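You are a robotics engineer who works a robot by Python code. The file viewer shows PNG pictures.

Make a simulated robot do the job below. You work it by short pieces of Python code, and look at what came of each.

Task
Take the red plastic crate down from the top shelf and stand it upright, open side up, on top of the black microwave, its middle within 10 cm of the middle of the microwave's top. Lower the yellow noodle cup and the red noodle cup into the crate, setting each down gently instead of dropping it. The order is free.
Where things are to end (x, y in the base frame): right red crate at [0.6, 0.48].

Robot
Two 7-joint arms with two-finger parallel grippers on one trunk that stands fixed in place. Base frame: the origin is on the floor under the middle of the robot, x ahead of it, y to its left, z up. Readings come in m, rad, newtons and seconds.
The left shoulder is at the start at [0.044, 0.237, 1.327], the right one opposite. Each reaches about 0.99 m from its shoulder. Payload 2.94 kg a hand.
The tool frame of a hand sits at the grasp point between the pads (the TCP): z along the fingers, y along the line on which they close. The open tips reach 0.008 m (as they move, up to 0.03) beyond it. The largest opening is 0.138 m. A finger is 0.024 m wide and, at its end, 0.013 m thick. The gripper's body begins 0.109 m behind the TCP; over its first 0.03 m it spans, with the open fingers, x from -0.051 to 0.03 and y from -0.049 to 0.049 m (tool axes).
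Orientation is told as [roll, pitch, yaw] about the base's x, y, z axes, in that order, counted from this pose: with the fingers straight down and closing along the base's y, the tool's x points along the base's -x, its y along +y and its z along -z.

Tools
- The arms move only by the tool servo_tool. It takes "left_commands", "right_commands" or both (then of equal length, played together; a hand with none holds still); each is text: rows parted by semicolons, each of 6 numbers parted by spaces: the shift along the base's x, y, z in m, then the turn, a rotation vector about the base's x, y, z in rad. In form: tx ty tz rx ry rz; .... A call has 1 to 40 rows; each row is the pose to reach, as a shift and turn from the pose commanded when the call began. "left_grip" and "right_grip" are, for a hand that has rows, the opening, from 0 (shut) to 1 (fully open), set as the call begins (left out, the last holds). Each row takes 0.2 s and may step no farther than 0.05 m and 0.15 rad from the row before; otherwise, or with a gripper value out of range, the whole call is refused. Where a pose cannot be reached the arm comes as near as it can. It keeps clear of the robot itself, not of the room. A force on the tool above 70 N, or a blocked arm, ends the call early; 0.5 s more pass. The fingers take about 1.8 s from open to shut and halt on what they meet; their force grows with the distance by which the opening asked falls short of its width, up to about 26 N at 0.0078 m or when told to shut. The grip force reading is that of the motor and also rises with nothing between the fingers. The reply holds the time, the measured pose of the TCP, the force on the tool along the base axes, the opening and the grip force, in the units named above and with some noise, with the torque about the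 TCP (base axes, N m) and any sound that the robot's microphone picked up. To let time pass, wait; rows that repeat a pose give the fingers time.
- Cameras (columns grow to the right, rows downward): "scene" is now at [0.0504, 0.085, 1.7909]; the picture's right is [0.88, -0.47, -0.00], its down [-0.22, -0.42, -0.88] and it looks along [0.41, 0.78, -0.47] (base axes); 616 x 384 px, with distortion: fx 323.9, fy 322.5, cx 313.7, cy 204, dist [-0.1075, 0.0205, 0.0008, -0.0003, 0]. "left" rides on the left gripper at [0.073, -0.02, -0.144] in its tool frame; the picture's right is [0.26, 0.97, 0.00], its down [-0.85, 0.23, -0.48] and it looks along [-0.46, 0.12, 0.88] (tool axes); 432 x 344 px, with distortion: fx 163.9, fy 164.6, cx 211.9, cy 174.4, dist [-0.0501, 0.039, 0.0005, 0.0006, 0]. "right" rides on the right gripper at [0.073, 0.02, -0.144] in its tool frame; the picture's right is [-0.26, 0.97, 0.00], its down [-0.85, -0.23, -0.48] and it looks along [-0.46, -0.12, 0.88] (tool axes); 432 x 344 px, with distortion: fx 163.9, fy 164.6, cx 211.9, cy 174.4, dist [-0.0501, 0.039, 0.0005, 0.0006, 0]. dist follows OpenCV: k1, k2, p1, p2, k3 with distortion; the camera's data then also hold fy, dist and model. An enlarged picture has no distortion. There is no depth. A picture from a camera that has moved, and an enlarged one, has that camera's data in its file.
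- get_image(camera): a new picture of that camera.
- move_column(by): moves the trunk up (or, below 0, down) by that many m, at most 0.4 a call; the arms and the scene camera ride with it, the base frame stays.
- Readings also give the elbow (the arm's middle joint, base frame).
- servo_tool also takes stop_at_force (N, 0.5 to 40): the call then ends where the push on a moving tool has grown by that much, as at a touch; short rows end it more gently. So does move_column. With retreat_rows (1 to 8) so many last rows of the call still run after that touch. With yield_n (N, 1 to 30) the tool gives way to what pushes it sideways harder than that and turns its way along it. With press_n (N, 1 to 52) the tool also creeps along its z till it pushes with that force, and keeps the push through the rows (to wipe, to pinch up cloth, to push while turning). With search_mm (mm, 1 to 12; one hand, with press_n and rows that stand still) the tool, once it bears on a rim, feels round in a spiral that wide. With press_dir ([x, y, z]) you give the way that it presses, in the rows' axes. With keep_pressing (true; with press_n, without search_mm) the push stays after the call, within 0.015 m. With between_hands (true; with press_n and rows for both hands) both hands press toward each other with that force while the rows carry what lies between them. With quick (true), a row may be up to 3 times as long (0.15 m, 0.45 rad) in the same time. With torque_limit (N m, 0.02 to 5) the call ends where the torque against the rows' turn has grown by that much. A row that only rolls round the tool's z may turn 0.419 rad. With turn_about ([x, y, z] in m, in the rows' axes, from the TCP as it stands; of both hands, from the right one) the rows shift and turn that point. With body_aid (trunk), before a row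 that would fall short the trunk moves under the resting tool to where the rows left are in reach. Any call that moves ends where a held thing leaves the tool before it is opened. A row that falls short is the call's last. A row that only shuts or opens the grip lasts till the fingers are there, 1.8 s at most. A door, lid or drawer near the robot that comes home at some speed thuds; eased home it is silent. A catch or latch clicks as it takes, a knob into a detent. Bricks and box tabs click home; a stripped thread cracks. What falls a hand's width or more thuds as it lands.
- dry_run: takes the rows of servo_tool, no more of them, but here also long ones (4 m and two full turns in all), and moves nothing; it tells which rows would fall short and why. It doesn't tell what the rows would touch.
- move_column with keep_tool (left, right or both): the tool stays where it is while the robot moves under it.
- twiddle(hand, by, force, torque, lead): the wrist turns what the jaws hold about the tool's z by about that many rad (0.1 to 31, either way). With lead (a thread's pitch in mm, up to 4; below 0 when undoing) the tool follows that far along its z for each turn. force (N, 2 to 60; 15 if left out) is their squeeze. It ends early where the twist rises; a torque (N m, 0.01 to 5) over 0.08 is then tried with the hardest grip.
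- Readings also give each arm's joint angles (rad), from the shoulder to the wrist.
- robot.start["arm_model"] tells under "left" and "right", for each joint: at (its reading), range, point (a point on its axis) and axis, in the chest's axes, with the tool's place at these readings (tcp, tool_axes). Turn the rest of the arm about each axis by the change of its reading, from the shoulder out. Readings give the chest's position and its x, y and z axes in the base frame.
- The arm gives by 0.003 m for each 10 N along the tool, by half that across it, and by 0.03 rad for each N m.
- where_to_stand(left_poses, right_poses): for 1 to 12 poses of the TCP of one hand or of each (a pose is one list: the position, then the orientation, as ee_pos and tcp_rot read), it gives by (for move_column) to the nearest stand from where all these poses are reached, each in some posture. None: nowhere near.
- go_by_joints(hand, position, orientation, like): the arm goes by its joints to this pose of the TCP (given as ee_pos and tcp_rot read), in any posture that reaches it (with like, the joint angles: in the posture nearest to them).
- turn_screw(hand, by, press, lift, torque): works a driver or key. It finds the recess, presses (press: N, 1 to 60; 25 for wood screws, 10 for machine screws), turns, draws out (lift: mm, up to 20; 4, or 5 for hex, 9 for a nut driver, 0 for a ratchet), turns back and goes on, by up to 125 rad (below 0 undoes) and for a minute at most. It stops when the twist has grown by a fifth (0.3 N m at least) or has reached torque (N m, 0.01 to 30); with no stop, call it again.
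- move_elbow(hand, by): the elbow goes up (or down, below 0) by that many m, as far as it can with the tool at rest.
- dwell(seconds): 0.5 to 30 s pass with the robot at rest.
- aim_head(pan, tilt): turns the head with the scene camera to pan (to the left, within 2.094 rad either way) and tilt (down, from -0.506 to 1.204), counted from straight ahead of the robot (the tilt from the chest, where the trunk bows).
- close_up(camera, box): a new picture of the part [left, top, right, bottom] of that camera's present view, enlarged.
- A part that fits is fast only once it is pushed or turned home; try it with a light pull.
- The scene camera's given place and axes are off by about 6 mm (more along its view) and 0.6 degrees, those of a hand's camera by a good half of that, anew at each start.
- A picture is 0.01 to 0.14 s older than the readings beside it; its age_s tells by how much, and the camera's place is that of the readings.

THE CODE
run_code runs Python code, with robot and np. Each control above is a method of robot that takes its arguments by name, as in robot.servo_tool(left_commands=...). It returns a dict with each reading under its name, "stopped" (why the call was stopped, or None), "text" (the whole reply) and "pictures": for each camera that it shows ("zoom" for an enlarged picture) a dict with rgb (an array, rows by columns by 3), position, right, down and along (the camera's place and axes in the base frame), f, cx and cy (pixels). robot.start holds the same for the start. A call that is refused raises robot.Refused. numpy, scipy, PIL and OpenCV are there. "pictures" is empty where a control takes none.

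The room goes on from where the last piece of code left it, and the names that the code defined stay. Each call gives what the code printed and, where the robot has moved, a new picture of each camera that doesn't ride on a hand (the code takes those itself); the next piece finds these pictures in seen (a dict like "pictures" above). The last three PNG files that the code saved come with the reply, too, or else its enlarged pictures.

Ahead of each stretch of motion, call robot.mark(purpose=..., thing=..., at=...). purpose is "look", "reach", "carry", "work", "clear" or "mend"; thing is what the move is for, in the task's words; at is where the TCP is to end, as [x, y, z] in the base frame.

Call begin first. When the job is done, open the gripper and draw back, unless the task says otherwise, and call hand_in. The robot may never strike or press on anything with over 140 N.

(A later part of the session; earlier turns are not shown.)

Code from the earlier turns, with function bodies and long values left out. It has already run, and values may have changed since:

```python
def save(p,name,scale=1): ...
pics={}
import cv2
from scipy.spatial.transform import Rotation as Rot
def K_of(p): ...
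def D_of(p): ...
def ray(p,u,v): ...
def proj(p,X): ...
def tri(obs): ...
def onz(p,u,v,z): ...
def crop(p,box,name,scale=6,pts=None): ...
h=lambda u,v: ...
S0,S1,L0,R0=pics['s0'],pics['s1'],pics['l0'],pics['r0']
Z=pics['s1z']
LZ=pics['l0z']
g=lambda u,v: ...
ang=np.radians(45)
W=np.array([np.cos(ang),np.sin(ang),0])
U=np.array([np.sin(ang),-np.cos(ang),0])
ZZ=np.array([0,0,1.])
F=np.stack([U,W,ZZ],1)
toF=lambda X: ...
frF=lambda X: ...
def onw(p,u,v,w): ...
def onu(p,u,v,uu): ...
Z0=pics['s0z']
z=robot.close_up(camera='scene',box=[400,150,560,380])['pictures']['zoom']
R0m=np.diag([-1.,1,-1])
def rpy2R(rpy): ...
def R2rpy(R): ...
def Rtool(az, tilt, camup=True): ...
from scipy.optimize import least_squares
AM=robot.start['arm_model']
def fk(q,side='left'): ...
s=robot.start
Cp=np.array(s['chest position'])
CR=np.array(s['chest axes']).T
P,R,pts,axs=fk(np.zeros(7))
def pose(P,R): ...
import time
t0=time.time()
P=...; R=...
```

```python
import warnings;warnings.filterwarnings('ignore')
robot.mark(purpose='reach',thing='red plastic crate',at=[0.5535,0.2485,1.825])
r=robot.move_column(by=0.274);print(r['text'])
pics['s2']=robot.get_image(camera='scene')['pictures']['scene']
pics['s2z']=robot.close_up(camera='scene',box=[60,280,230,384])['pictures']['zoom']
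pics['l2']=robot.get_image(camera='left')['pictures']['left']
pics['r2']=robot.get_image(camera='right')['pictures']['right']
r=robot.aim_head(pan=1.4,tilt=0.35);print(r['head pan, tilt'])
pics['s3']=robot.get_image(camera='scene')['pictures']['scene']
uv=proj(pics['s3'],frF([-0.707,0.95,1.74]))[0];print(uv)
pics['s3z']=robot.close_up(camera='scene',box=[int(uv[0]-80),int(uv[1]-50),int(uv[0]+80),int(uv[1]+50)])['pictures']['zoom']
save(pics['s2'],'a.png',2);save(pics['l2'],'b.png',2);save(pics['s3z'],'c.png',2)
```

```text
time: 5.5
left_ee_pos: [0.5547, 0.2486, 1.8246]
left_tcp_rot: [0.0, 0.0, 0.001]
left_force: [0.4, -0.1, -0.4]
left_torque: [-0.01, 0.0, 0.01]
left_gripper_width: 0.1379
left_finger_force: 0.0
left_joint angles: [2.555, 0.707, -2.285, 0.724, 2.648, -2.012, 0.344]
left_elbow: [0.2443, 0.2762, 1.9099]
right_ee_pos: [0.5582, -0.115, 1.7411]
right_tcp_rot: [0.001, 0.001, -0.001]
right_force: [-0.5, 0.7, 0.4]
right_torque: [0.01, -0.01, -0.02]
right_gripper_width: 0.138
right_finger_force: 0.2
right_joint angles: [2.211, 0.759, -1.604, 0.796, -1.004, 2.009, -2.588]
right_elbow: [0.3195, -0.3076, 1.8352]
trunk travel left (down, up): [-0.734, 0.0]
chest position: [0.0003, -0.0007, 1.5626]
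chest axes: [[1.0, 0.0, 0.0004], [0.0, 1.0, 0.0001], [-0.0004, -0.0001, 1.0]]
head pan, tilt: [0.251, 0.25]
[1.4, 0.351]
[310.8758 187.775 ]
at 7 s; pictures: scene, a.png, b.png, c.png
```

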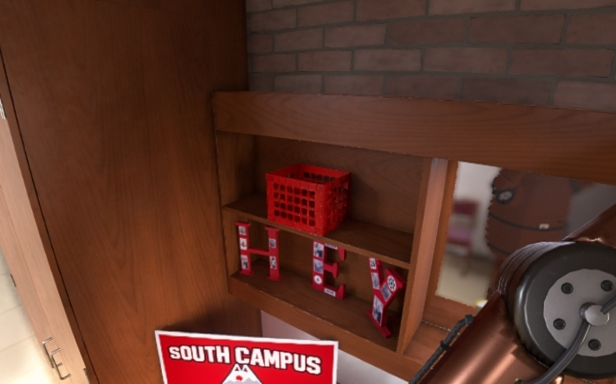

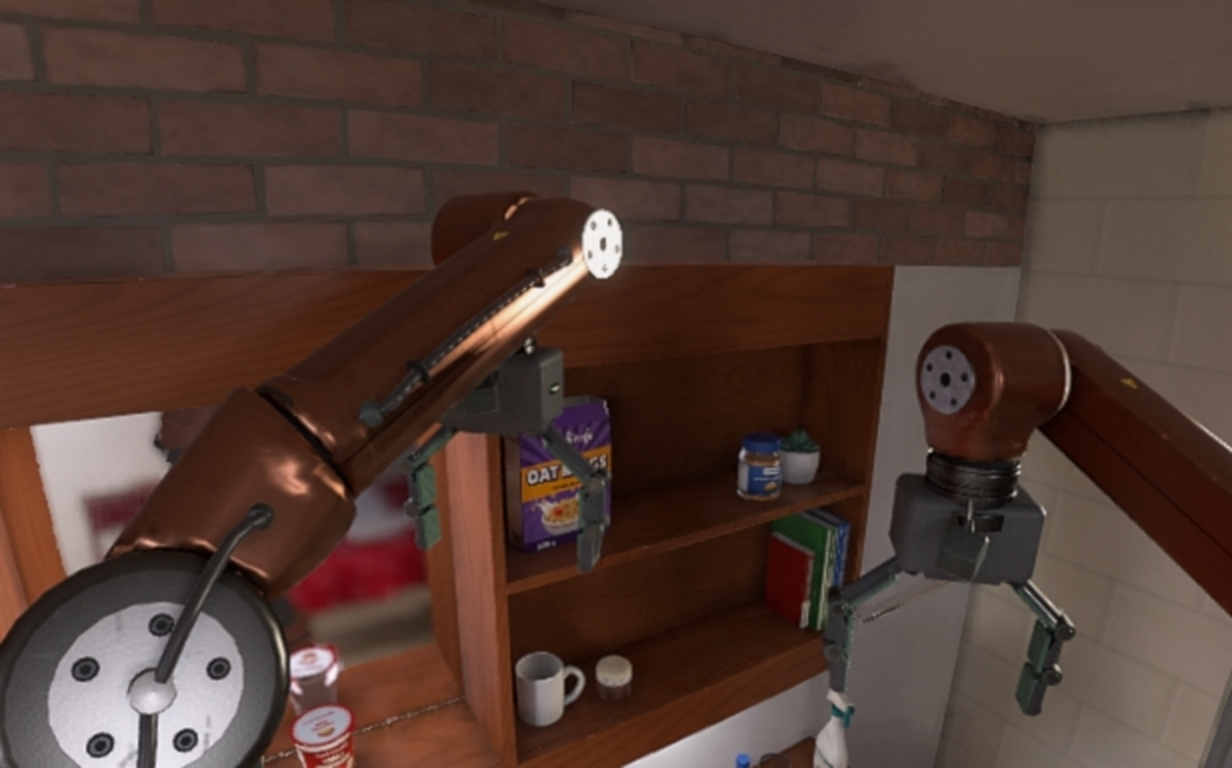

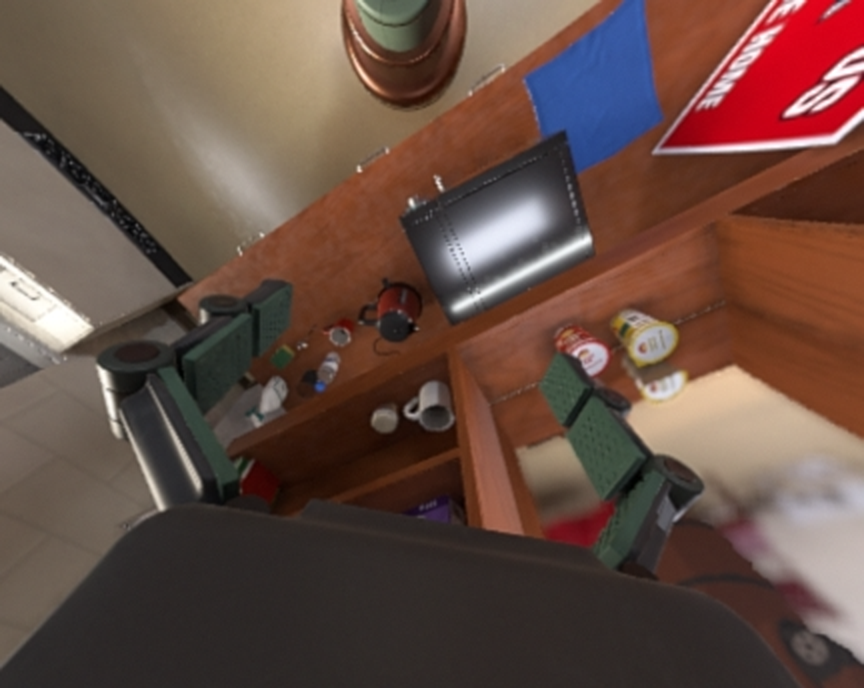

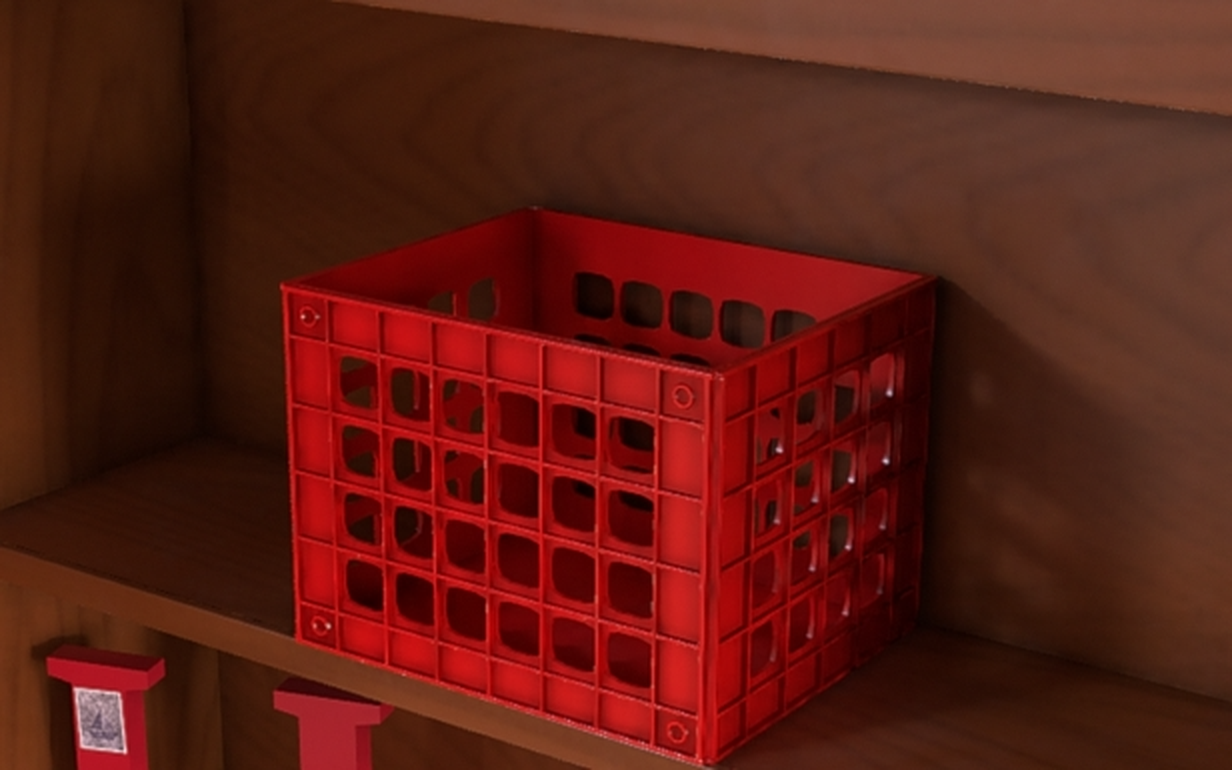

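```python
Z3=pics['s3z']
for n,a,b in [('FLt',(187,149),(281,284)),('FRt',(541,153),(720,375)),('FRb',(589,489),(710,765)),('FLb',(269,465),(296,640)),('BRt',(720,158),(938,277)),('BRb',(748,440),(917,625)),
  ('ringTL',(213,172),(309,316)),('ringTR',(516,178),(683,395)),('ringBL',(283,448),(321,626)),('ringBR',(564,467),(677,733))]:
    X,e=tri([(Z0,*g(*a)),(Z3,*h(*b))]);print(n,toF(X),e)
print('BLt',toF(onz(Z3,*h(533,207),1.80)))
print('fascia',onw(Z3,*h(340,0),0.85),onw(Z3,*h(1231,115),0.85))
S2=pics['s2']
for n,a,b in [('fascia right',(900,187),(885,337)),('top right',(908,111),(893,266)),('div bottom',(499,624),(516,760))]:
    X,e=tri([(S1,*h(*a)),(S2,*h(*b))]);print(n,toF(X),e)
cur=r
def chest(r): return np.array(r['chest position']),np.array(r['chest axes']).T
def fkb(q,ch,side='left'):
    Cp,CR=ch;P,R,pts,axs=fk(q,side);return Cp+CR@P,CR@R,Cp+pts@CR.T,axs@CR.T
def ik(P,R,q0,ch,side='left',reg=1e-3):
    lo,hi=np.array(AM[side]['range']).T
    def f(q):
        p,r_,_,_=fkb(q,ch,side)
        return np.r_[p-P,0.3*Rot.from_matrix(r_@R.T).as_rotvec(),reg*(q-q0)]
    s=least_squares(f,np.clip(q0,lo+1e-3,hi-1e-3),bounds=(lo,hi))
    return s.x,np.linalg.norm(s.fun[:6])
ch=chest(cur);q0=np.array(cur['left_joint angles'])
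print(fkb(q0,ch)[0])
rng=np.random.default_rng(0)
for t in (10,15,20,25,30,35):
    out=[]
    for w in (0.85,0.88,0.91,0.94):
        R=Rtool(ang,np.radians(t),True);P=frF([-0.59,w,1.795])
        best=min((ik(P,R,np.array([a,1.9,b,0.3,c,0.5,0]),ch) for a,b,c in [(0,0,0),(1.5,-1.5,0),(2.5,-2,2),(0.5,-1,2),(0,1,-1)]),key=lambda x:x[1])
        out.append(round(best[1],4))
    print(t,out,best[0])
```

```text
FLt [-0.7974  0.8243  1.8059] [0.0021, 0.0021]
FRt [-0.5708  0.8285  1.803 ] [0.0022, 0.0022]
FRb [-0.5749  0.8282  1.6349] [0.001, 0.001]
FLb [-0.7991  0.8237  1.6377] [0.0021, 0.0021]
BRt [-0.575   1.0099  1.8028] [0.0022, 0.0022]
BRb [-0.5773  1.0074  1.6356] [0.0019, 0.0019]
ringTL [-0.78    0.8218  1.7948] [0.0016, 0.0016]
ringTR [-0.5885  0.8286  1.7916] [0.0019, 0.0019]
ringBL [-0.7832  0.8229  1.6486] [0.0015, 0.0015]
ringBR [-0.5892  0.8266  1.6463] [0.002, 0.002]
BLt [-0.8148  1.0226  1.8   ]
fascia [-0.782   0.85    1.9259] [-0.3833  0.85    1.9209]
fascia right [1.066  0.8533 1.922 ] [0.0009, 0.0009]
top right [1.0806 0.8587 2.0546] [0.0017, 0.0017]
div bottom [0.3098 0.8878 1.2821] [0.0003, 0.0003]
[0.5542 0.2488 1.8251]
10 [np.float64(0.0), np.float64(0.0), np.float64(0.0), np.float64(0.0)] [ 1.3778  2.1248 -1.5915  0.5107 -0.3541  0.664  -0.9212]
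15 [np.float64(0.0), np.float64(0.0), np.float64(0.0), np.float64(0.0)] [-0.6316  1.9472 -1.3386  0.0357  1.3584  0.9475 -0.9218]
20 [np.float64(0.0), np.float64(0.0), np.float64(0.0), np.float64(0.0001)] [ 2.6928  1.7574 -2.159   0.2022  1.7497 -0.9879  2.5766]
25 [np.float64(0.0), np.float64(0.0), np.float64(0.0), np.float64(0.0096)] [ 2.7654  1.8111 -2.0673  0.3456  1.4744 -1.0654  2.7146]
30 [np.float64(0.0), np.float64(0.0), np.float64(0.0054), np.float64(0.0216)] [ 2.7834  1.7889 -2.1472  0.3459  1.4811 -1.1139  2.7559]
35 [np.float64(0.0), np.float64(0.0029), np.float64(0.0182), np.float64(0.0343)] [ 2.785   1.7684 -2.2056  0.3462  1.4896 -1.1624  2.7896]
at 7 s; pictures: none, as the robot has not moved
```

```python
pics['l2z']=robot.close_up(camera='left',box=[265,135,355,207])['pictures']['zoom'];save(pics['l2z'],'a.png',2)
pics['l2mw']=robot.close_up(camera='left',box=[175,55,335,185])['pictures']['zoom'];save(pics['l2mw'],'b.png',2)
pics['r2z']=robot.close_up(camera='right',box=[270,40,432,260])['pictures']['zoom'];save(pics['r2'],'c.png',2)
```

```text
at 7 s; pictures: a.png, b.png, c.png
```

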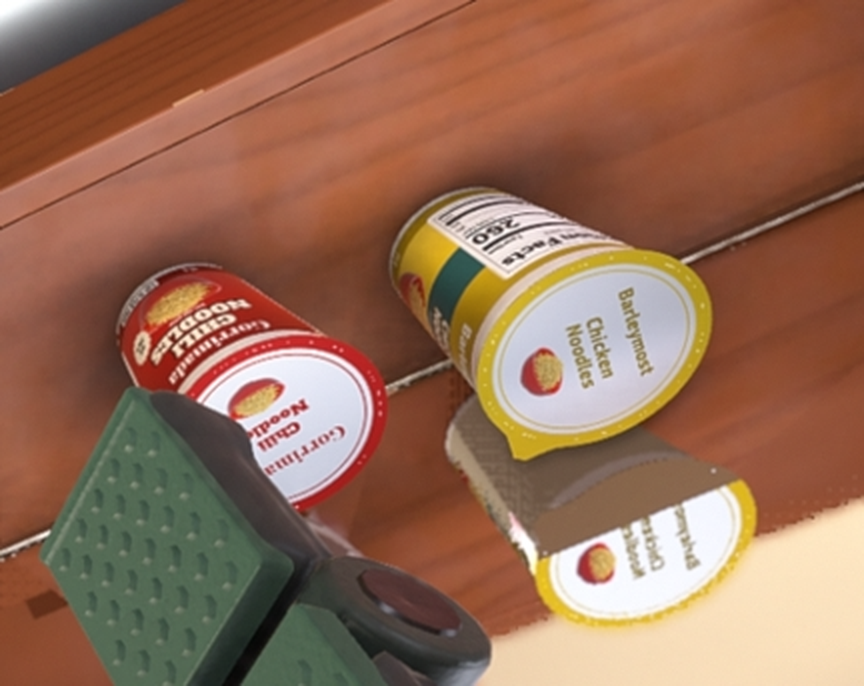

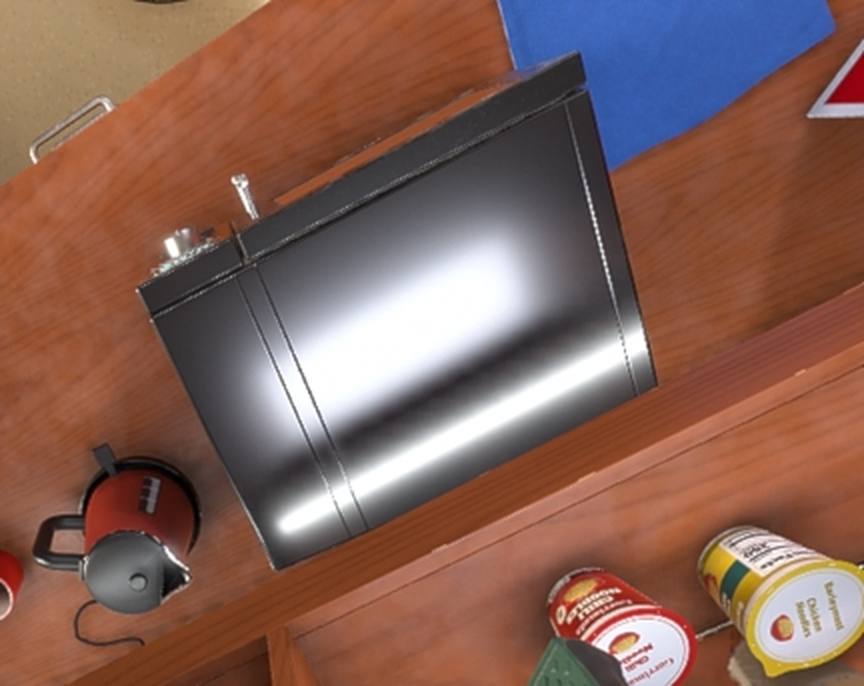

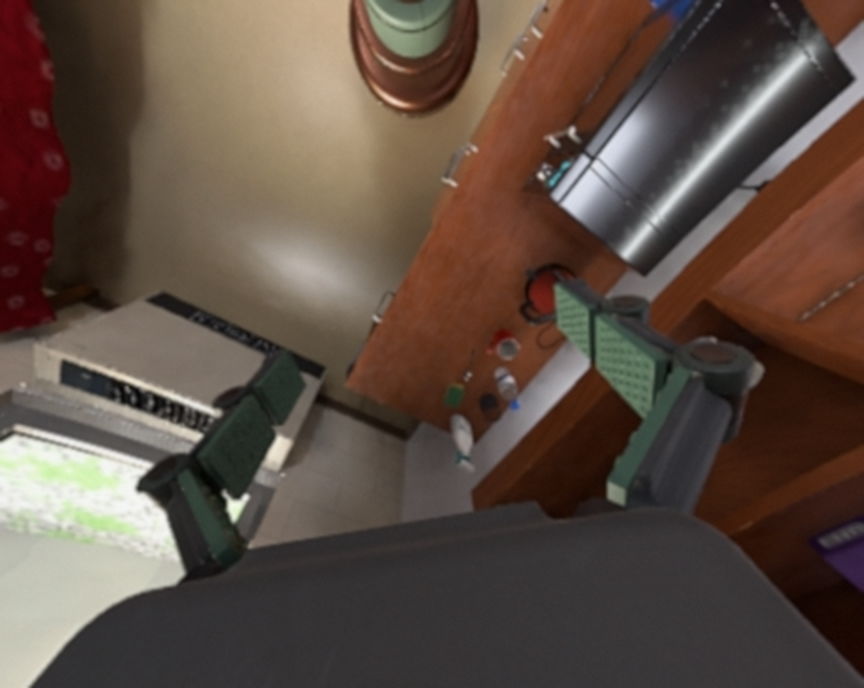

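```python
L2Z=pics['l2z'];L0M=pics['l0mw'];L2M=pics['l2mw'];R2=pics['r2']
for n,a,b in [('FR',(129,335),(137,288)),('FL',(681,46),(580,52)),('FL2',(689,94),(587,89)),('FR2',(146,373),(151,319))]:
    X,e=tri([(L0M,*h(*a)),(L2M,*h(*b))]);print(n,toF(X),e)
X,e=tri([(L0M,*h(290,649)),(R2,*h(642,275)),(R0,*h(731,315))]);print('BR',toF(X),e)
X,e=tri([(L0M,*h(745,467)),(R2,*h(853,79))]);print('BL',toF(X),e)
X,e=tri([(LZ,*g(439,259)),(L2Z,*h(542,371))]);print('yellow bowl',toF(X),e);zy=X[2]
X,e=tri([(LZ,*g(408,306)),(L2Z,*h(518,460))]);print('yellow tab',toF(X),e)
X,e=tri([(Z,*g(520,236)),(L2Z,*h(257,399))]);print('red bowl',toF(X),e);zr=X[2]
X,e=tri([(Z,*g(466,539)),(L2Z,*h(188,98)),(LZ,*g(186,63))]);print('chip',toF(X),e)
X,e=tri([(L2Z,*h(188,98)),(LZ,*g(186,63))]);print('chip',toF(X),e)
X,e=tri([(L2M,*h(443,548)),(L0M,*h(712,601)),(Z,*g(750,449))]);print('chip2',toF(X),e)
def circ(P):
    P=np.array(P)[:,:2];A=np.c_[2*P,np.ones(len(P))];s=np.linalg.lstsq(A,(P**2).sum(1),rcond=None)[0]
    r=np.sqrt(s[2]+s[0]**2+s[1]**2);return s[:2],round(2*r,4),np.round(np.linalg.norm(P-s[:2],axis=1)-r,4)
print('yellow',circ([toF(onz(L2Z,*h(*q),zy)) for q in [(477,385),(495,318),(550,270),(620,248),(680,260),(713,315),(690,375),(630,428),(570,448)]]))
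print('red',circ([toF(onz(L2Z,*h(*q),zr)) for q in [(185,390),(220,352),(290,331),(350,346),(386,405),(365,465),(310,508)]]))
print('red s',circ([toF(onz(Z,*g(*q),zr)) for q in [(416,251),(450,266),(510,262),(570,243),(607,205),(580,183),(530,180)]]))
print('red base',circ([toF(onz(Z,*g(*q),1.304)) for q in [(471,412),(490,425),(520,427),(560,418),(590,398),(599,383)]]))
```

```text
FR [0.2938 0.5625 1.0353] [0.0006, 0.0006]
FL [-0.1691  0.594   1.0204] [0.0001, 0.0001]
FL2 [-0.1606  0.6242  1.0339] [0.0004, 0.0004]
FR2 [0.2947 0.5937 1.0548] [0.0004, 0.0004]
BR [0.3219 0.9188 1.0183] [0.0048, 0.0066, 0.0022]
BL [-0.1773  0.9983  0.9548] [0.0001, 0.0001]
yellow bowl [-0.052   0.995   1.3922] [0.0003, 0.0003]
yellow tab [-0.0337  1.038   1.3895] [0.0008, 0.0008]
red bowl [0.0515 0.9434 1.402 ] [0.0077, 0.0077]
chip [0.0119 0.8589 1.2876] [0.0097, 0.0044, 0.0053]
chip [0.0156 0.8588 1.2838] [0.0003, 0.0003]
chip2 [0.1119 0.7722 1.3869] [0.0483, 0.0524, 0.0305]
yellow (array([-0.0726,  0.9954]), np.float64(0.0954), array([-0.0011,  0.0006,  0.0003, -0.0001, -0.0003,  0.0003, -0.0005,
        0.0001,  0.0006]))
red (array([0.0581, 0.9589]), np.float64(0.0945), array([-0.0014,  0.0014,  0.0005, -0.0008, -0.0003,  0.0004,  0.0002]))
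red s (array([0.0417, 0.9696]), np.float64(0.0948), array([-0.0011, -0.0001,  0.0004,  0.0014, -0.0013, -0.0015,  0.0021]))
red base (array([0.0414, 0.9556]), np.float64(0.0626), array([ 0.0008, -0.001 , -0.0006,  0.0012,  0.0001, -0.0006]))
at 7 s; pictures: none, as the robot has not moved
```

```python
from scipy.spatial.transform import Slerp
from scipy.interpolate import PchipInterpolator
cmd={'left':(np.array(cur['left_ee_pos']),rpy2R(cur['left_tcp_rot']))}
def path(wps,start=None,step=0.04,rstep=0.12,nmin=3,ease=True):
    P0,R0_=start if start is not None else cmd['left']
    Ps=np.array([P0]+[w[0] for w in wps]);Rv=np.array([np.zeros(3)]+[Rot.from_matrix(w[1]@R0_.T).as_rotvec() for w in wps])
    seg=np.maximum(np.linalg.norm(np.diff(Ps,axis=0),axis=1)/step,np.linalg.norm(np.diff(Rv,axis=0),axis=1)/rstep)+1e-6
    s=np.r_[0,np.cumsum(seg)];f=PchipInterpolator(s,np.c_[Ps@F,Rv])
    ss=np.linspace(0,s[-1],1000);Y=f(ss)
    d=np.maximum(np.linalg.norm(np.diff(Y[:,:3],axis=0),axis=1)/step,np.linalg.norm(np.diff(Y[:,3:],axis=0),axis=1)/rstep)+1e-12
    L=np.r_[0,np.cumsum(d)]
    n=max(nmin,int(np.ceil(L[-1]))+(2 if ease else 0))
    v=np.array([min(1,(i+1)/3,(n-i)/3) if ease else 1 for i in range(n)]);t=np.cumsum(v)/v.sum()*L[-1]
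    Y=f(np.interp(t,L,ss))
    return [(frF(y[:3]),Rot.from_rotvec(y[3:]).as_matrix()@R0_) for y in Y]
def rows(ps):
    P0,R0_=cmd['left']
    return '; '.join(' '.join('%.5f'%v for v in np.r_[P-P0,Rot.from_matrix(R@R0_.T).as_rotvec()]) for P,R in ps)
def show(r):
    print('stopped',r['stopped'],'| F',toF(r['left_ee_pos']),'rot',r['left_tcp_rot'],'| force',toF(r['left_force']),'tq',toF(r['left_torque']),'| w',r['left_gripper_width'],r['left_finger_force'])
    print(' q',r['left_joint angles'],'elbow',toF(r['left_elbow']),'chest',r['chest position'],'t',r['time'])
def go(ps,**kw):
    global cur
    r=robot.servo_tool(left_commands=rows(ps),**kw);cur=r
    cmd['left']=ps[-1] if r['stopped'] is None else (np.array(r['left_ee_pos']),rpy2R(r['left_tcp_rot']))
    show(r);return r
Rg=Rtool(ang,np.radians(27),False)
pre=(frF([-0.585,0.73,1.84]),Rg)
ps=path([pre]);print(len(ps))
print(robot.dry_run(left_commands=rows(ps))['text'])
allp=[pre,(frF([-0.585,0.895,1.83]),Rg),(frF([-0.585,0.895,1.795]),Rg),(frF([-0.585,0.895,1.815]),Rg),(frF([-0.585,0.65,1.815]),Rg),(frF([-0.2,0.6,1.6]),Rg),(frF([0.2,0.62,1.25]),Rg),(frF([0.2,0.68,1.18]),Rg)]
r=robot.dry_run(left_commands=rows(allp));print(r['text'],[k for k in r])
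q=np.array(cur['left_joint angles'])
for i,(P,R) in enumerate(ps):
    q,e=ik(P,R,q,ch)
    if i%4==0 or i==len(ps)-1:print(i,q,round(e,4),toF(fkb(q,ch)[2][3]))
```

```text
23
left hand would fall short: row 9, 10, 11, 12, 13, 14, 15, 16, 17, 18, 19, 20, 21, 22, 23 (row 9: joint 1, 6 at its end (1 is at the shoulder); short by 0.02 m and 0.035 rad; another posture of the arm reaches the last pose; with body_aid the robot looks for a place from which the rows are in reach)
left hand would fall short: row 1, 2, 3, 4, 5, 6, 7, 8 (row 1: joint 1, 6 at its end (1 is at the shoulder); short by 0.529 m and 0.855 rad; another posture of the arm reaches the last pose; with body_aid the robot looks for a place from which the rows are in reach) ['stopped', 'text', 'left hand would fall short', 'pictures']
0 [ 2.5964  0.7504 -2.3098  0.8106  2.644  -1.9707  0.3582] 0.0 [-0.0412  0.3652  1.9167]
4 [ 2.9671  1.0962 -2.5182  1.3628  2.4548 -1.745   0.4852] 0.0 [-0.2147  0.3509  1.9341]
8 [ 2.9671  1.6473 -2.0755  1.6859  1.9193 -2.0071  0.7225] 0.012 [-0.3462  0.4275  1.8114]
12 [ 1.1997  2.1157 -0.2243  1.7166  1.7575 -2.0071  0.5317] 0.0001 [-0.4259  0.3876  1.7405]
16 [ 1.482   2.4053 -0.7068  1.6487  1.6919 -1.6609  0.2853] 0.0 [-0.4789  0.2968  1.7177]
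20 [ 1.6153  2.4764 -0.9027  1.4081  1.5863 -1.417   0.0747] 0.0 [-0.4933  0.2786  1.6902]
22 [ 1.6374  2.4683 -0.9256  1.3155  1.5669 -1.3613  0.0167] 0.0 [-0.4934  0.2826  1.6868]
at 7 s; pictures: scene
```

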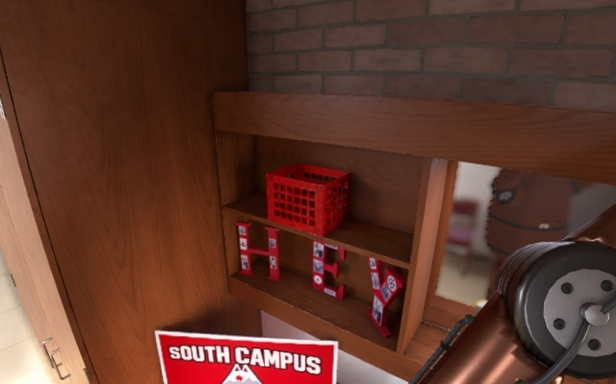

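```python
lo,hi=np.array(AM['left']['range']).T
_m=AM['left'];_p=np.array(_m['point']);_a=np.array(_m['axis']);_a/=np.linalg.norm(_a,axis=1)[:,None];_at=np.array(_m['at'])
_K=[np.array([[0,-a[2],a[1]],[a[2],0,-a[0]],[-a[1],a[0],0]]) for a in _a];_K2=[k@k for k in _K]
_T=Rot.from_matrix(np.array(_m['tool_axes']).T).as_matrix();_tcp=np.array(_m['tcp']);I3=np.eye(3)
def ffk(q,ch):
    t,R=ch;pts=np.zeros((7,3));ax=np.zeros((7,3));d=q-_at;sn=np.sin(d);cs=1-np.cos(d)
    for i in range(7):
        pts[i]=R@_p[i]+t;ax[i]=R@_a[i];R=R@(I3+sn[i]*_K[i]+cs[i]*_K2[i]);t=pts[i]-R@_p[i]
    return R@_tcp+t,R@_T,pts,ax
def dik(P,R,q,ch,it=30,lam=0.02):
    q=q.copy()
    for k in range(it):
        p,r_,pts,ax=ffk(q,ch);e=np.r_[P-p,0.3*cv2.Rodrigues(R@r_.T)[0][:,0]]
        if np.linalg.norm(e)<1e-4:break
        J=np.r_[np.cross(ax,p-pts).T,0.3*ax.T];free=np.ones(7)
        for _ in range(3):
            Jf=J*free;dq=Jf.T@np.linalg.solve(Jf@Jf.T+lam**2*np.eye(6),e)
            bad=((q<=lo+1e-6)&(dq<0))|((q>=hi-1e-6)&(dq>0))
            if not bad.any():break
            free[bad]=0
        q=np.clip(q+dq*min(1,0.2/max(abs(dq).max(),1e-9)),lo,hi)
    return q,np.linalg.norm(e)
def sols(P,R,ch,n=150,sep=0.5):
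    out=[]
    for k in range(n):
        q,e=dik(P,R,rng.uniform(lo,hi),ch,it=80)
        if e<2e-4 and all(np.linalg.norm(q-o)>sep for o in out):out.append(q)
    return out
marg=lambda q:np.minimum(q-lo,hi-q).min()
def follow(q,ps,ch):
    Q=[];E=[]
    for P,R in ps:
        q,e=dik(P,R,q,ch,it=8);Q.append(q);E.append(e)
    return np.array(Q),np.array(E)
seq=path(allp[1:3],start=pre,step=0.02,ease=False);ng=len(seq)-1
seq+=path(allp[3:],start=allp[2],step=0.02,ease=False)
q0=np.array(cur['left_joint angles'])
for q in sorted(sols(*pre,ch),key=lambda q:np.linalg.norm(q-q0)):
    Q,E=follow(q,seq,ch)
    print(np.round(q,2),'d%.1f'%np.linalg.norm(q-q0),'elb',np.round(toF(ffk(q,ch)[2][3]),2),'err%.3f'%E.max(),'m%.2f'%min(map(marg,Q)),'st%.2f'%abs(np.diff(Q,axis=0)).max(),np.round(Q[ng],1),np.round(Q[-1],1))
```

```text
[ 2.34  2.25 -1.05  1.32  1.06 -1.73 -0.08] d2.7 elb [-0.46  0.38  1.64] err0.092 m0.00 st0.73 [ 2.6  1.7 -1.   0.   0.6 -1.2 -0.6] [ 1.8 -0.4  2.6  1.8  0.3 -0.3 -1.9]
[ 2.84  2.17 -1.3   1.3   0.8  -1.86 -0.19] d2.7 elb [-0.43  0.43  1.64] err0.151 m0.00 st0.77 [ 2.6  2.  -1.6  0.7  1.1 -1.3 -0.3] [ 1.6  0.6 -2.5  1.9  0.7 -1.4  2.9]
[ 1.8   2.41 -0.92  1.32  1.43 -1.46  0.01] d2.8 elb [-0.49  0.31  1.67] err0.092 m0.00 st0.56 [ 2.   1.7 -0.2  0.3  0.4 -1.4 -0.6] [ 1.8 -0.4  2.6  1.8  0.3 -0.3 -1.9]
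[ 1.39  2.56 -0.96  1.3   1.8  -1.19 -0.01] d2.9 elb [-0.49  0.25  1.72] err0.151 m0.00 st0.77 [ 0.5  2.   0.   0.4  1.7 -1.2 -0.4] [ 1.6  0.6 -2.5  1.9  0.7 -1.4  2.9]
[ 1.46  1.62  0.75  1.09  0.04 -1.99 -0.63] d4.4 elb [-0.34  0.5   1.71] err0.092 m0.00 st0.79 [ 2.5  1.7 -0.4  0.1  0.2 -1.2 -0.6] [ 1.8 -0.4  2.6  1.8  0.3 -0.3 -1.9]
[ 1.83  1.53  0.67  1.04 -0.28 -1.94 -0.81] d4.5 elb [-0.3   0.5   1.74] err0.092 m0.00 st0.76 [ 2.6  1.6 -0.4  0.   0.1 -1.2 -0.6] [ 1.8 -0.4  2.6  1.8  0.3 -0.3 -1.9]
[ 1.05  1.69  0.95  1.13  0.28 -1.99 -0.49] d4.5 elb [-0.37  0.49  1.68] err0.151 m0.00 st0.87 [ 0.4  2.   0.1  0.4  1.6 -1.2 -0.4] [ 1.6  0.6 -2.5  1.9  0.7 -1.4  2.9]
[ 0.5   1.71  1.31  1.17  0.5  -1.97 -0.35] d4.8 elb [-0.4   0.47  1.66] err0.683 m0.00 st0.51 [-0.   2.   0.7  0.3  1.5 -1.2 -0.4] [-1.2  2.6  0.8  0.   2.9 -1.8 -0.2]
[ 2.31  1.35  0.78  0.96 -0.88 -1.72 -1.05] d4.9 elb [-0.27  0.47  1.82] err0.092 m0.00 st0.41 [ 2.6  1.6  0.4  0.  -0.7 -1.2 -0.6] [ 1.8 -0.4  2.6  1.8  0.3 -0.3 -1.9]
[2.97 1.06 1.22 1.36 1.44 1.19 1.58] d5.1 elb [-0.26  0.34  1.92] err0.117 m0.00 st0.56 [2.8 1.4 1.5 0.8 1.4 1.  1.9] [ 0.2 -0.4  0.6  1.9  2.8  0.8  3. ]
[2.65 1.16 1.11 1.35 1.74 1.46 1.59] d5.2 elb [-0.24  0.41  1.89] err0.117 m0.00 st0.40 [2.5 1.5 1.4 0.8 1.7 1.2 1.9] [ 0.2 -0.4  0.6  1.9  2.8  0.8  3. ]
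[ 0.02  1.7   1.64  1.2   0.66 -1.92 -0.24] d5.2 elb [-0.42  0.45  1.64] err0.683 m0.00 st0.68 [-0.1  1.9  1.2  0.6  1.1 -1.3 -0.3] [-1.2  2.6  0.8  0.   2.9 -1.8 -0.2]
[-1.09  2.35 -2.46  0.98 -0.56 -1.83 -0.87] d5.3 elb [-0.29  0.47  1.76] err0.215 m0.00 st0.40 [-0.6  2.2 -2.6  0.  -0.9 -1.2 -0.6] [-1.2  2.6  0.2  2.1 -0.2 -0.8 -3. ]
[-0.63  2.57 -2.08  1.29  1.86  1.57  1.71] d5.4 elb [-0.26  0.43  1.83] err0.676 m0.00 st0.50 [-0.2  2.  -2.3  0.1  1.7  1.2  2.3] [-1.2  2.6 -2.6  0.   2.7  1.9  3. ]
[-0.75  2.48 -2.34  0.91 -0.99 -1.66 -1.  ] d5.4 elb [-0.27  0.44  1.81] err0.215 m0.00 st0.40 [-0.6  2.2 -2.6  0.  -0.9 -1.2 -0.6] [-1.2  2.6  0.2  2.1 -0.2 -0.8 -3. ]
[2.05 1.42 1.02 1.27 2.32 1.87 1.81] d5.4 elb [-0.28  0.5   1.77] err0.117 m0.00 st0.57 [1.7 1.7 1.1 0.5 2.7 1.4 2.2] [ 0.2 -0.4  0.6  1.9  2.8  0.8  3. ]
[ 2.64  1.21  1.    0.93 -1.36 -1.48 -1.15] d5.4 elb [-0.26  0.42  1.88] err0.092 m0.00 st0.38 [ 2.5  1.6  1.1  0.2 -1.3 -1.2 -0.7] [ 1.8 -0.4  2.6  1.8  0.3 -0.3 -1.9]
[-0.5   2.57 -2.17  0.87 -1.36 -1.5  -1.06] d5.6 elb [-0.27  0.41  1.85] err0.215 m0.00 st0.40 [-0.5  2.2 -2.3  0.  -1.2 -1.2 -0.6] [-1.2  2.6  0.2  2.1 -0.2 -0.8 -3. ]
[1.69 1.56 1.07 1.19 2.66 1.97 2.01] d5.6 elb [-0.32  0.5   1.72] err0.117 m0.00 st0.49 [2.  1.8 0.6 0.3 2.9 1.3 2.3] [ 0.2 -0.4  0.6  1.9  2.8  0.8  3. ]
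[-0.58  1.63  2.    1.25  0.9  -1.81 -0.1 ] d5.7 elb [-0.46  0.41  1.63] err0.176 m0.00 st0.31 [-0.5  2.1  1.7  0.1  1.  -1.2 -0.5] [-1.2  2.6  0.5  2.2  0.4 -1.   2.7]
[-0.98  2.43 -2.13  1.27  2.21  1.79  1.82] d5.7 elb [-0.28  0.47  1.78] err0.676 m0.00 st0.46 [-0.3  2.  -2.3  0.1  1.9  1.2  2.3] [-1.2  2.6 -2.6  0.   2.7  1.9  3. ]
[ 2.93  1.11  1.25  0.94 -1.82 -1.24 -1.15] d6.0 elb [-0.27  0.36  1.91] err0.092 m0.00 st0.26 [ 2.6  1.5  1.5  0.2 -1.8 -1.1 -0.7] [ 1.8 -0.4  2.6  1.8  0.3 -0.3 -1.9]
[ 1.35  2.53 -1.06  0.89 -1.11  1.2   2.71] d6.0 elb [-0.48  0.26  1.73] err0.279 m0.00 st1.42 [ 0.4  2.1 -1.2  0.2 -0.   1.1  2.4] [-1.2  2.6  0.5  2.2  0.4 -1.   2.7]
[-1.15  1.47  2.19  1.31  1.25 -1.58  0.04] d6.1 elb [-0.5   0.34  1.65] err0.176 m0.00 st0.30 [-0.6  2.1  2.2  0.1  0.7 -1.2 -0.5] [-1.2  2.6  0.5  2.2  0.4 -1.   2.7]
[ 2.72  2.15 -0.92  1.01 -2.52  1.82  2.58] d7.1 elb [-0.44  0.41  1.65] err0.279 m0.00 st1.42 [ 2.9  1.9 -1.   0.2 -2.7  1.2  2.4] [-1.2  2.6  0.5  2.2  0.4 -1.   2.7]
[ 0.22  1.73  1.87  1.   -2.86  1.93  2.46] d8.6 elb [-0.42  0.45  1.65] err0.186 m0.00 st0.34 [-0.1  2.   2.2  0.1 -2.9  1.2  2.4] [-0.  -0.2  0.5  1.8 -2.9  0.6  3. ]
[-1.14  1.53  2.39  0.91 -2.04  1.6   2.78] d8.8 elb [-0.5   0.35  1.66] err0.186 m0.00 st0.60 [-0.5  1.9  2.6  0.2 -2.9  1.3  2.4] [-0.  -0.2  0.5  1.8 -2.9  0.6  3. ]
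at 7 s; pictures: none, as the robot has not moved
```

```python
import scipy.sparse as sp
from scipy.sparse.linalg import spsolve
mid=(lo+hi)/2;half=(hi-lo)/2
def dik2(P,R,q,ch,it=8,lam=0.02,k0=0.15):
    q=q.copy()
    for k in range(it):
        p,r_,pts,ax=ffk(q,ch);e=np.r_[P-p,0.3*cv2.Rodrigues(R@r_.T)[0][:,0]]
        J=np.r_[np.cross(ax,p-pts).T,0.3*ax.T]
        dq=J.T@np.linalg.solve(J@J.T+lam**2*np.eye(6),e)
        if k<2:
            n=np.linalg.svd(J)[2][-1];x=(q-mid)/half
            dq+=-n*np.clip(k0*n@(x**3/half)*4,-0.04,0.04)
        q=np.clip(q+dq*min(1,0.2/max(abs(dq).max(),1e-9)),lo,hi)
    return q,np.linalg.norm(e)
def follow2(q,ps,ch):
    Q=[];E=[]
    for P,R in ps:
        q,e=dik2(P,R,q,ch);Q.append(q);E.append(e)
    return np.array(Q),np.array(E)
print('place');
for q in sorted(sols(*allp[-1],ch),key=lambda q:-marg(q))[:10]:print(np.round(q,2),np.round(toF(ffk(q,ch)[2][3]),2))
print('chains')
for q in sorted(sols(*pre,ch),key=lambda q:np.linalg.norm(q-q0)):
    Q,E=follow2(q,seq,ch)
    if E.max()<0.02:print(np.round(q,2),'d%.1f'%np.linalg.norm(q-q0),'err%.3f'%E.max(),'m%.2f'%min(map(marg,Q)),'st%.2f'%abs(np.diff(Q,axis=0)).max(),np.round(Q[ng],1),np.round(Q[-1],1))
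```

```text
place
[ 0.25  0.18 -0.4   1.6  -0.78 -1.39  1.27] [-0.11  0.31  1.21]
[ 0.2   0.07 -0.06  1.88  2.41  1.32 -2.32] [-0.1   0.28  1.2 ]
[ 0.46  0.6  -0.91  1.69 -0.36 -1.66  1.7 ] [-0.15  0.45  1.29]
[ 1.21  0.85 -1.95  1.84  0.33 -1.67  2.5 ] [-0.07  0.56  1.5 ]
[ 1.61  0.61 -2.25  1.62 -2.4   1.41 -0.57] [0.05 0.52 1.61]
[ 0.73  0.8  -1.32  1.76 -0.05 -1.74  2.04] [-0.14  0.52  1.37]
[ 1.35  0.79 -1.83  1.67 -2.66  1.6  -0.85] [-0.03  0.56  1.54]
[ 0.22 -0.26  0.05  1.56 -1.12 -1.02  0.98] [-0.02  0.19  1.21]
[ 0.48  0.63 -0.62  1.82  2.84  1.68 -1.76] [-0.15  0.46  1.3 ]
[ 1.65  0.6  -2.55  1.88  0.66 -1.4   2.96] [0.05 0.52 1.62]
chains
at 7 s; pictures: none, as the robot has not moved
```

```python
for cu in (False,True):
  Rr=Rtool(ang,np.radians(27),cu)
  wp=[(P,Rr) for P,_ in allp]
  back=path(wp[-2:1:-1],start=wp[-1],step=0.015,ease=False)
  print('camup',cu,len(back))
  for q in sorted(sols(*wp[-1],ch,n=60),key=lambda q:-marg(q))[:8]:
    Q,E=follow2(q,back,ch)
    print(np.round(q,1),'err%.3f'%E.max(),np.argmax(E>0.003),'m%.2f'%min(map(marg,Q)),'st%.2f'%abs(np.diff(Q,axis=0)).max(),np.round(Q[40],1),np.round(Q[-18],1),np.round(Q[-1],1))
```

```text
camup False 91
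[ 0.3  0.4 -0.7  1.6 -0.6 -1.6  1.5] err0.052 26 m0.00 st0.22 [ 1.5  0.2  1.   2.5 -1.1 -2.  -1.2] [ 2.6  1.2  0.9  1.2 -1.2 -1.7 -1.3] [ 2.3  1.6  0.5  0.2 -0.5 -1.3 -0.7]
[ 0.2  0.  -0.3  1.6 -0.9 -1.3  1.2] err0.052 26 m0.00 st0.22 [ 1.5  0.2  1.   2.5 -1.1 -2.  -1.2] [ 2.6  1.2  0.9  1.2 -1.2 -1.7 -1.3] [ 2.3  1.6  0.5  0.2 -0.5 -1.3 -0.7]
[ 0.2  0.1 -0.1  1.9  2.4  1.4 -2.3] err0.630 18 m0.00 st0.10 [ 0.4  0.7  1.3  2.5  2.9  2.  -3. ] [ 0.2  1.4  2.1  1.7  2.9  2.  -3. ] [ 0.6  1.5  1.5  1.   2.9  1.5 -3. ]
[ 1.5  0.7 -2.1  1.6 -2.5  1.5 -0.7] err0.247 25 m0.00 st0.19 [ 1.6  2.6 -1.1  2.5 -1.9  1.3 -1.9] [ 1.8  2.6 -0.9  1.1 -1.6  1.5 -3. ] [ 1.3  2.  -0.4  0.2 -1.7  1.2 -3. ]
[ 0.6  0.7 -1.1  1.7 -0.2 -1.7  1.9] err0.052 26 m0.00 st0.22 [ 1.5  0.2  1.   2.5 -1.1 -2.  -1.2] [ 2.6  1.2  0.9  1.2 -1.2 -1.7 -1.3] [ 2.3  1.6  0.5  0.2 -0.5 -1.3 -0.7]
[ 1.   0.9 -1.6  1.8  0.1 -1.7  2.3] err0.052 7 m0.00 st0.22 [ 1.5  0.2  1.   2.5 -1.1 -2.  -1.2] [ 2.6  1.2  0.9  1.2 -1.2 -1.7 -1.3] [ 2.3  1.6  0.5  0.2 -0.5 -1.3 -0.7]
[ 1.5  0.7 -2.3  1.9  0.5 -1.5  2.8] err0.301 11 m0.00 st0.26 [ 1.5  2.6 -1.4  2.5  0.8 -1.2  1.6] [ 2.1  2.5 -1.   1.6  1.3 -1.7  0. ] [ 1.6  2.  -0.9  0.7  1.4 -1.2 -0.2]
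[ 0.2 -0.2  0.2  1.9  2.3  1.1 -2.6] err0.630 18 m0.00 st0.10 [ 0.4  0.7  1.3  2.5  2.9  2.  -3. ] [ 0.2  1.4  2.1  1.7  2.9  2.  -3. ] [ 0.6  1.5  1.5  1.   2.9  1.5 -3. ]
camup True 91
[ 1.5  0.7 -2.1  1.6 -2.5  1.5  2.5] err0.086 25 m0.00 st0.43 [ 1.5  2.6 -1.1  2.5 -1.9  1.2  1.3] [ 1.9  2.5 -0.9  1.1 -1.7  1.6 -0.3] [ 0.5  2.  -0.2  0.1 -1.1  1.2 -0.7]
[ 0.5  0.6 -0.9  1.7 -0.4 -1.7 -1.4] err0.210 24 m0.00 st0.49 [ 0.7  0.7  0.5  2.5 -0.1 -2.  -3. ] [-1.   1.4  2.2  1.6  1.2 -1.7 -3. ] [-1.2  1.8  2.   0.7  1.2 -1.2 -3. ]
[ 1.4  0.8 -2.2  1.9  0.5 -1.6 -0.4] err0.313 17 m0.00 st0.19 [ 1.5  2.6 -1.4  2.5  0.8 -1.2 -1.5] [ 2.   2.6 -1.   1.6  1.4 -1.6 -3. ] [ 1.4  2.1 -0.9  0.8  1.5 -1.2 -3. ]
[ 1.   0.9 -1.6  1.8  0.2 -1.7 -0.9] err0.314 7 m0.00 st0.19 [ 1.5  2.6 -1.4  2.5  0.8 -1.2 -1.5] [ 2.   2.6 -1.   1.6  1.4 -1.6 -3. ] [ 1.4  2.1 -0.9  0.8  1.5 -1.2 -3. ]
[ 0.7  0.8 -1.3  1.8 -0.1 -1.7 -1.1] err0.210 9 m0.00 st0.49 [ 0.7  0.7  0.5  2.5 -0.1 -2.  -3. ] [-1.   1.4  2.2  1.6  1.2 -1.7 -3. ] [-1.2  1.8  2.   0.7  1.2 -1.2 -3. ]
[ 0.2 -0.2 -0.   1.6 -1.1 -1.1 -2.1] err0.210 24 m0.00 st0.49 [ 0.7  0.7  0.5  2.5 -0.1 -2.  -3. ] [-1.   1.4  2.2  1.6  1.2 -1.7 -3. ] [-1.2  1.8  2.   0.7  1.2 -1.2 -3. ]
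[ 0.4  0.5 -0.5  1.8  2.7  1.6  1.3] err0.167 17 m0.00 st0.13 [ 1.3  0.1  1.4  2.5  2.4  2.  -1.4] [ 2.7  1.1  1.   1.6  1.7  1.6 -1.7] [ 2.3  1.5  1.4  0.7  1.9  1.3 -1.2]
[ 1.2  0.8 -1.6  1.7 -2.8  1.7  2.2] err0.086 25 m0.00 st0.43 [ 1.5  2.6 -1.1  2.5 -1.9  1.2  1.3] [ 1.9  2.5 -0.9  1.1 -1.7  1.6 -0.3] [ 0.5  2.  -0.2  0.1 -1.1  1.2 -0.7]
at 7 s; pictures: none, as the robot has not moved
```

```python
Rh=lambda azd,t=27,cu=False:Rtool(np.radians(azd),np.radians(t),cu)
wp=[(frF([-0.585,0.895,1.795]),Rh(45)),(frF([-0.585,0.87,1.812]),Rh(45)),(frF([-0.585,0.68,1.812]),Rh(45)),(frF([-0.54,0.57,1.72]),Rh(20)),(frF([-0.42,0.52,1.58]),Rh(-15)),(frF([-0.2,0.54,1.38]),Rh(-42)),(frF([0.04,0.57,1.25]),Rh(-48)),(frF([0.05,0.60,1.18]),Rh(-48))]
back=path(wp[-2::-1],start=wp[-1],step=0.015,rstep=0.05,ease=False);print(len(back))
for q in sorted(sols(*wp[-1],ch,n=60),key=lambda q:-marg(q))[:8]:
    Q,E=follow2(q,back,ch)
    print(np.round(q,1),'err%.3f'%E.max(),np.argmax(E>0.003),'m%.2f'%min(map(marg,Q)),'st%.2f'%abs(np.diff(Q,axis=0)).max(),np.round(Q[40],1),np.round(Q[-14],1),np.round(Q[-1],1))
seq=path(allp[1:3],start=pre,step=0.015,ease=False);ng=len(seq)-1
seq+=path(wp[1:],start=wp[0],step=0.015,rstep=0.05,ease=False)
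print('fwd')
for q in sorted(sols(*pre,ch),key=lambda q:np.linalg.norm(q-q0)):
  for fo in (follow,follow2):
    Q,E=fo(q,seq,ch)
    if E.max()<0.02:print(fo.__name__,np.round(q,2),'d%.1f'%np.linalg.norm(q-q0),'err%.3f'%E.max(),'m%.2f'%min(map(marg,Q)),'st%.2f'%abs(np.diff(Q,axis=0)).max(),np.round(Q[ng],1),np.round(Q[ng+16],1),np.round(Q[-1],1))
```

```text
83
[-0.3  1.1 -0.2  1.6 -0.8  0.7  1.5] err0.002 0 m0.00 st0.15 [-1.   0.8  1.5  1.6 -0.9  1.7  2.1] [-1.   1.4  2.3  1.1 -2.   1.7  2.8] [-0.1  2.   2.   0.1 -2.8  1.2  2.4]
[-0.2  0.6  0.3  1.6 -1.5  1.2  1.8] err0.002 0 m0.00 st0.15 [-1.   0.8  1.5  1.6 -0.9  1.7  2.1] [-1.   1.4  2.3  1.1 -2.   1.7  2.8] [-0.1  2.   2.   0.1 -2.8  1.2  2.4]
[-0.2  1.3 -0.5  1.7 -0.3  0.5  1.2] err0.002 0 m0.00 st0.15 [-1.   0.8  1.5  1.6 -0.9  1.7  2.1] [-1.   1.4  2.3  1.1 -2.   1.7  2.8] [-0.1  2.   2.   0.1 -2.8  1.2  2.4]
[-0.1  1.4 -0.7  1.8  0.1  0.4  0.9] err0.002 0 m0.00 st0.15 [-1.   0.8  1.5  1.6 -0.9  1.7  2.1] [-1.   1.4  2.3  1.1 -2.   1.7  2.8] [-0.1  2.   2.   0.1 -2.8  1.2  2.4]
[ 0.1  1.6 -1.   1.9  0.6  0.4  0.4] err0.030 34 m0.00 st0.11 [-0.   2.6 -2.   1.9  0.8  1.8  0.3] [-0.7  2.6 -2.1  1.4  1.9  1.6  1.6] [-0.3  2.3 -1.7  0.6  1.3  1.1  2. ]
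[-0.3  1.   0.1  2.   1.8 -0.8 -1. ] err0.000 0 m0.18 st0.11 [-0.8  0.7  1.8  2.   2.3 -1.8 -0.6] [-0.7  1.5  2.   1.4  1.  -1.8 -0. ] [-0.   1.9  1.1  0.6  1.  -1.3 -0.3]
[ 0.7  1.6 -1.8  2.   1.   0.5  0.1] err0.030 34 m0.00 st0.11 [-0.   2.6 -2.   1.9  0.8  1.8  0.3] [-0.7  2.6 -2.1  1.4  1.9  1.6  1.6] [-0.3  2.3 -1.7  0.6  1.3  1.1  2. ]
[-0.2  0.6  0.3  2.   1.6 -1.2 -1. ] err0.000 0 m0.18 st0.11 [-0.8  0.7  1.8  2.   2.3 -1.8 -0.6] [-0.7  1.5  2.   1.4  1.  -1.8 -0. ] [-0.   1.9  1.1  0.6  1.  -1.3 -0.3]
fwd
follow [ 0.32  1.71  1.44  1.18  0.56 -1.95 -0.31] d5.0 err0.006 m0.00 st0.37 [-0.1  2.   0.9  0.4  1.3 -1.2 -0.4] [-0.4  1.5  2.   1.5  0.9 -2.  -0.1] [ 0.   0.2  0.7  2.   1.3 -1.7 -1. ]
follow [2.97 1.06 1.22 1.36 1.44 1.19 1.58] d5.1 err0.000 m0.00 st0.17 [2.8 1.4 1.5 0.8 1.4 1.  1.9] [3.  1.  1.1 1.6 1.5 1.3 1.4] [ 3.   2.4  2.5  1.7 -0.1  0.5  0.9]
follow [2.65 1.17 1.11 1.35 1.75 1.46 1.59] d5.2 err0.000 m0.00 st0.17 [2.5 1.5 1.4 0.8 1.7 1.2 1.9] [2.7 1.1 1.  1.6 1.7 1.6 1.4] [ 3.   2.4  2.5  1.7 -0.1  0.5  0.9]
follow [2.23 1.35 1.03 1.3  2.15 1.78 1.73] d5.3 err0.000 m0.00 st0.21 [2.1 1.5 1.3 0.7 2.2 1.4 2. ] [2.1 1.4 1.  1.5 2.2 2.  1.6] [ 3.   2.4  2.5  1.7 -0.1  0.5  0.9]
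follow [-0.87  2.43 -2.4   0.93 -0.84 -1.73 -0.96] d5.4 err0.015 m0.00 st0.35 [-0.6  2.2 -2.6  0.  -0.9 -1.2 -0.6] [-0.8  2.5 -2.3  1.2 -1.1 -1.8 -1.2] [ 0.5  1.6 -1.2  1.8 -2.9 -0.5 -2.2]
follow [-0.32  1.67  1.86  1.23  0.79 -1.87 -0.17] d5.5 err0.007 m0.00 st0.27 [-0.4  1.9  1.4  0.6  1.1 -1.3 -0.3] [-0.4  1.5  2.   1.5  0.9 -2.  -0.1] [ 0.   0.2  0.7  2.   1.3 -1.7 -1. ]
follow [-0.5   2.57 -2.17  0.87 -1.36 -1.5  -1.06] d5.6 err0.015 m0.00 st0.35 [-0.5  2.2 -2.4  0.  -1.1 -1.2 -0.6] [-0.7  2.6 -2.3  1.2 -1.2 -1.7 -1.2] [ 0.5  1.6 -1.2  1.8 -2.9 -0.5 -2.2]
follow [1.69 1.56 1.07 1.19 2.66 1.97 2.01] d5.6 err0.005 m0.00 st0.34 [1.9 1.8 0.7 0.3 2.9 1.3 2.3] [2.1 1.4 1.  1.5 2.2 2.  1.6] [ 3.   2.4  2.5  1.7 -0.1  0.5  0.9]
follow [ 0.22  1.73  1.87  1.   -2.86  1.93  2.46] d8.6 err0.014 m0.00 st0.26 [-0.1  2.   2.2  0.1 -2.9  1.2  2.4] [-0.4  1.6  2.3  1.2 -2.5  2.   2.6] [-0.   0.3  0.7  1.6 -1.8  1.6  1.8]
follow2 [ 0.22  1.73  1.87  1.   -2.86  1.93  2.46] d8.6 err0.018 m0.00 st0.27 [-0.1  2.   2.2  0.1 -2.9  1.2  2.4] [-0.3  1.6  2.2  1.2 -2.6  2.   2.6] [-0.3  1.  -0.1  1.6 -1.   0.8  1.6]
follow [-1.15  1.52  2.39  0.91 -2.02  1.59  2.78] d8.8 err0.017 m0.00 st0.60 [-0.5  1.9  2.6  0.2 -2.9  1.3  2.4] [-0.7  1.5  2.3  1.2 -2.3  1.9  2.7] [-0.   0.3  0.7  1.6 -1.8  1.6  1.8]
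follow [-0.52  1.68  2.29  0.95 -2.53  1.82  2.62] d8.8 err0.014 m0.00 st0.26 [-0.1  2.   2.2  0.1 -2.9  1.2  2.4] [-0.4  1.6  2.3  1.2 -2.5  2.   2.6] [-0.   0.3  0.7  1.6 -1.8  1.6  1.8]
at 7 s; pictures: none, as the robot has not moved
```

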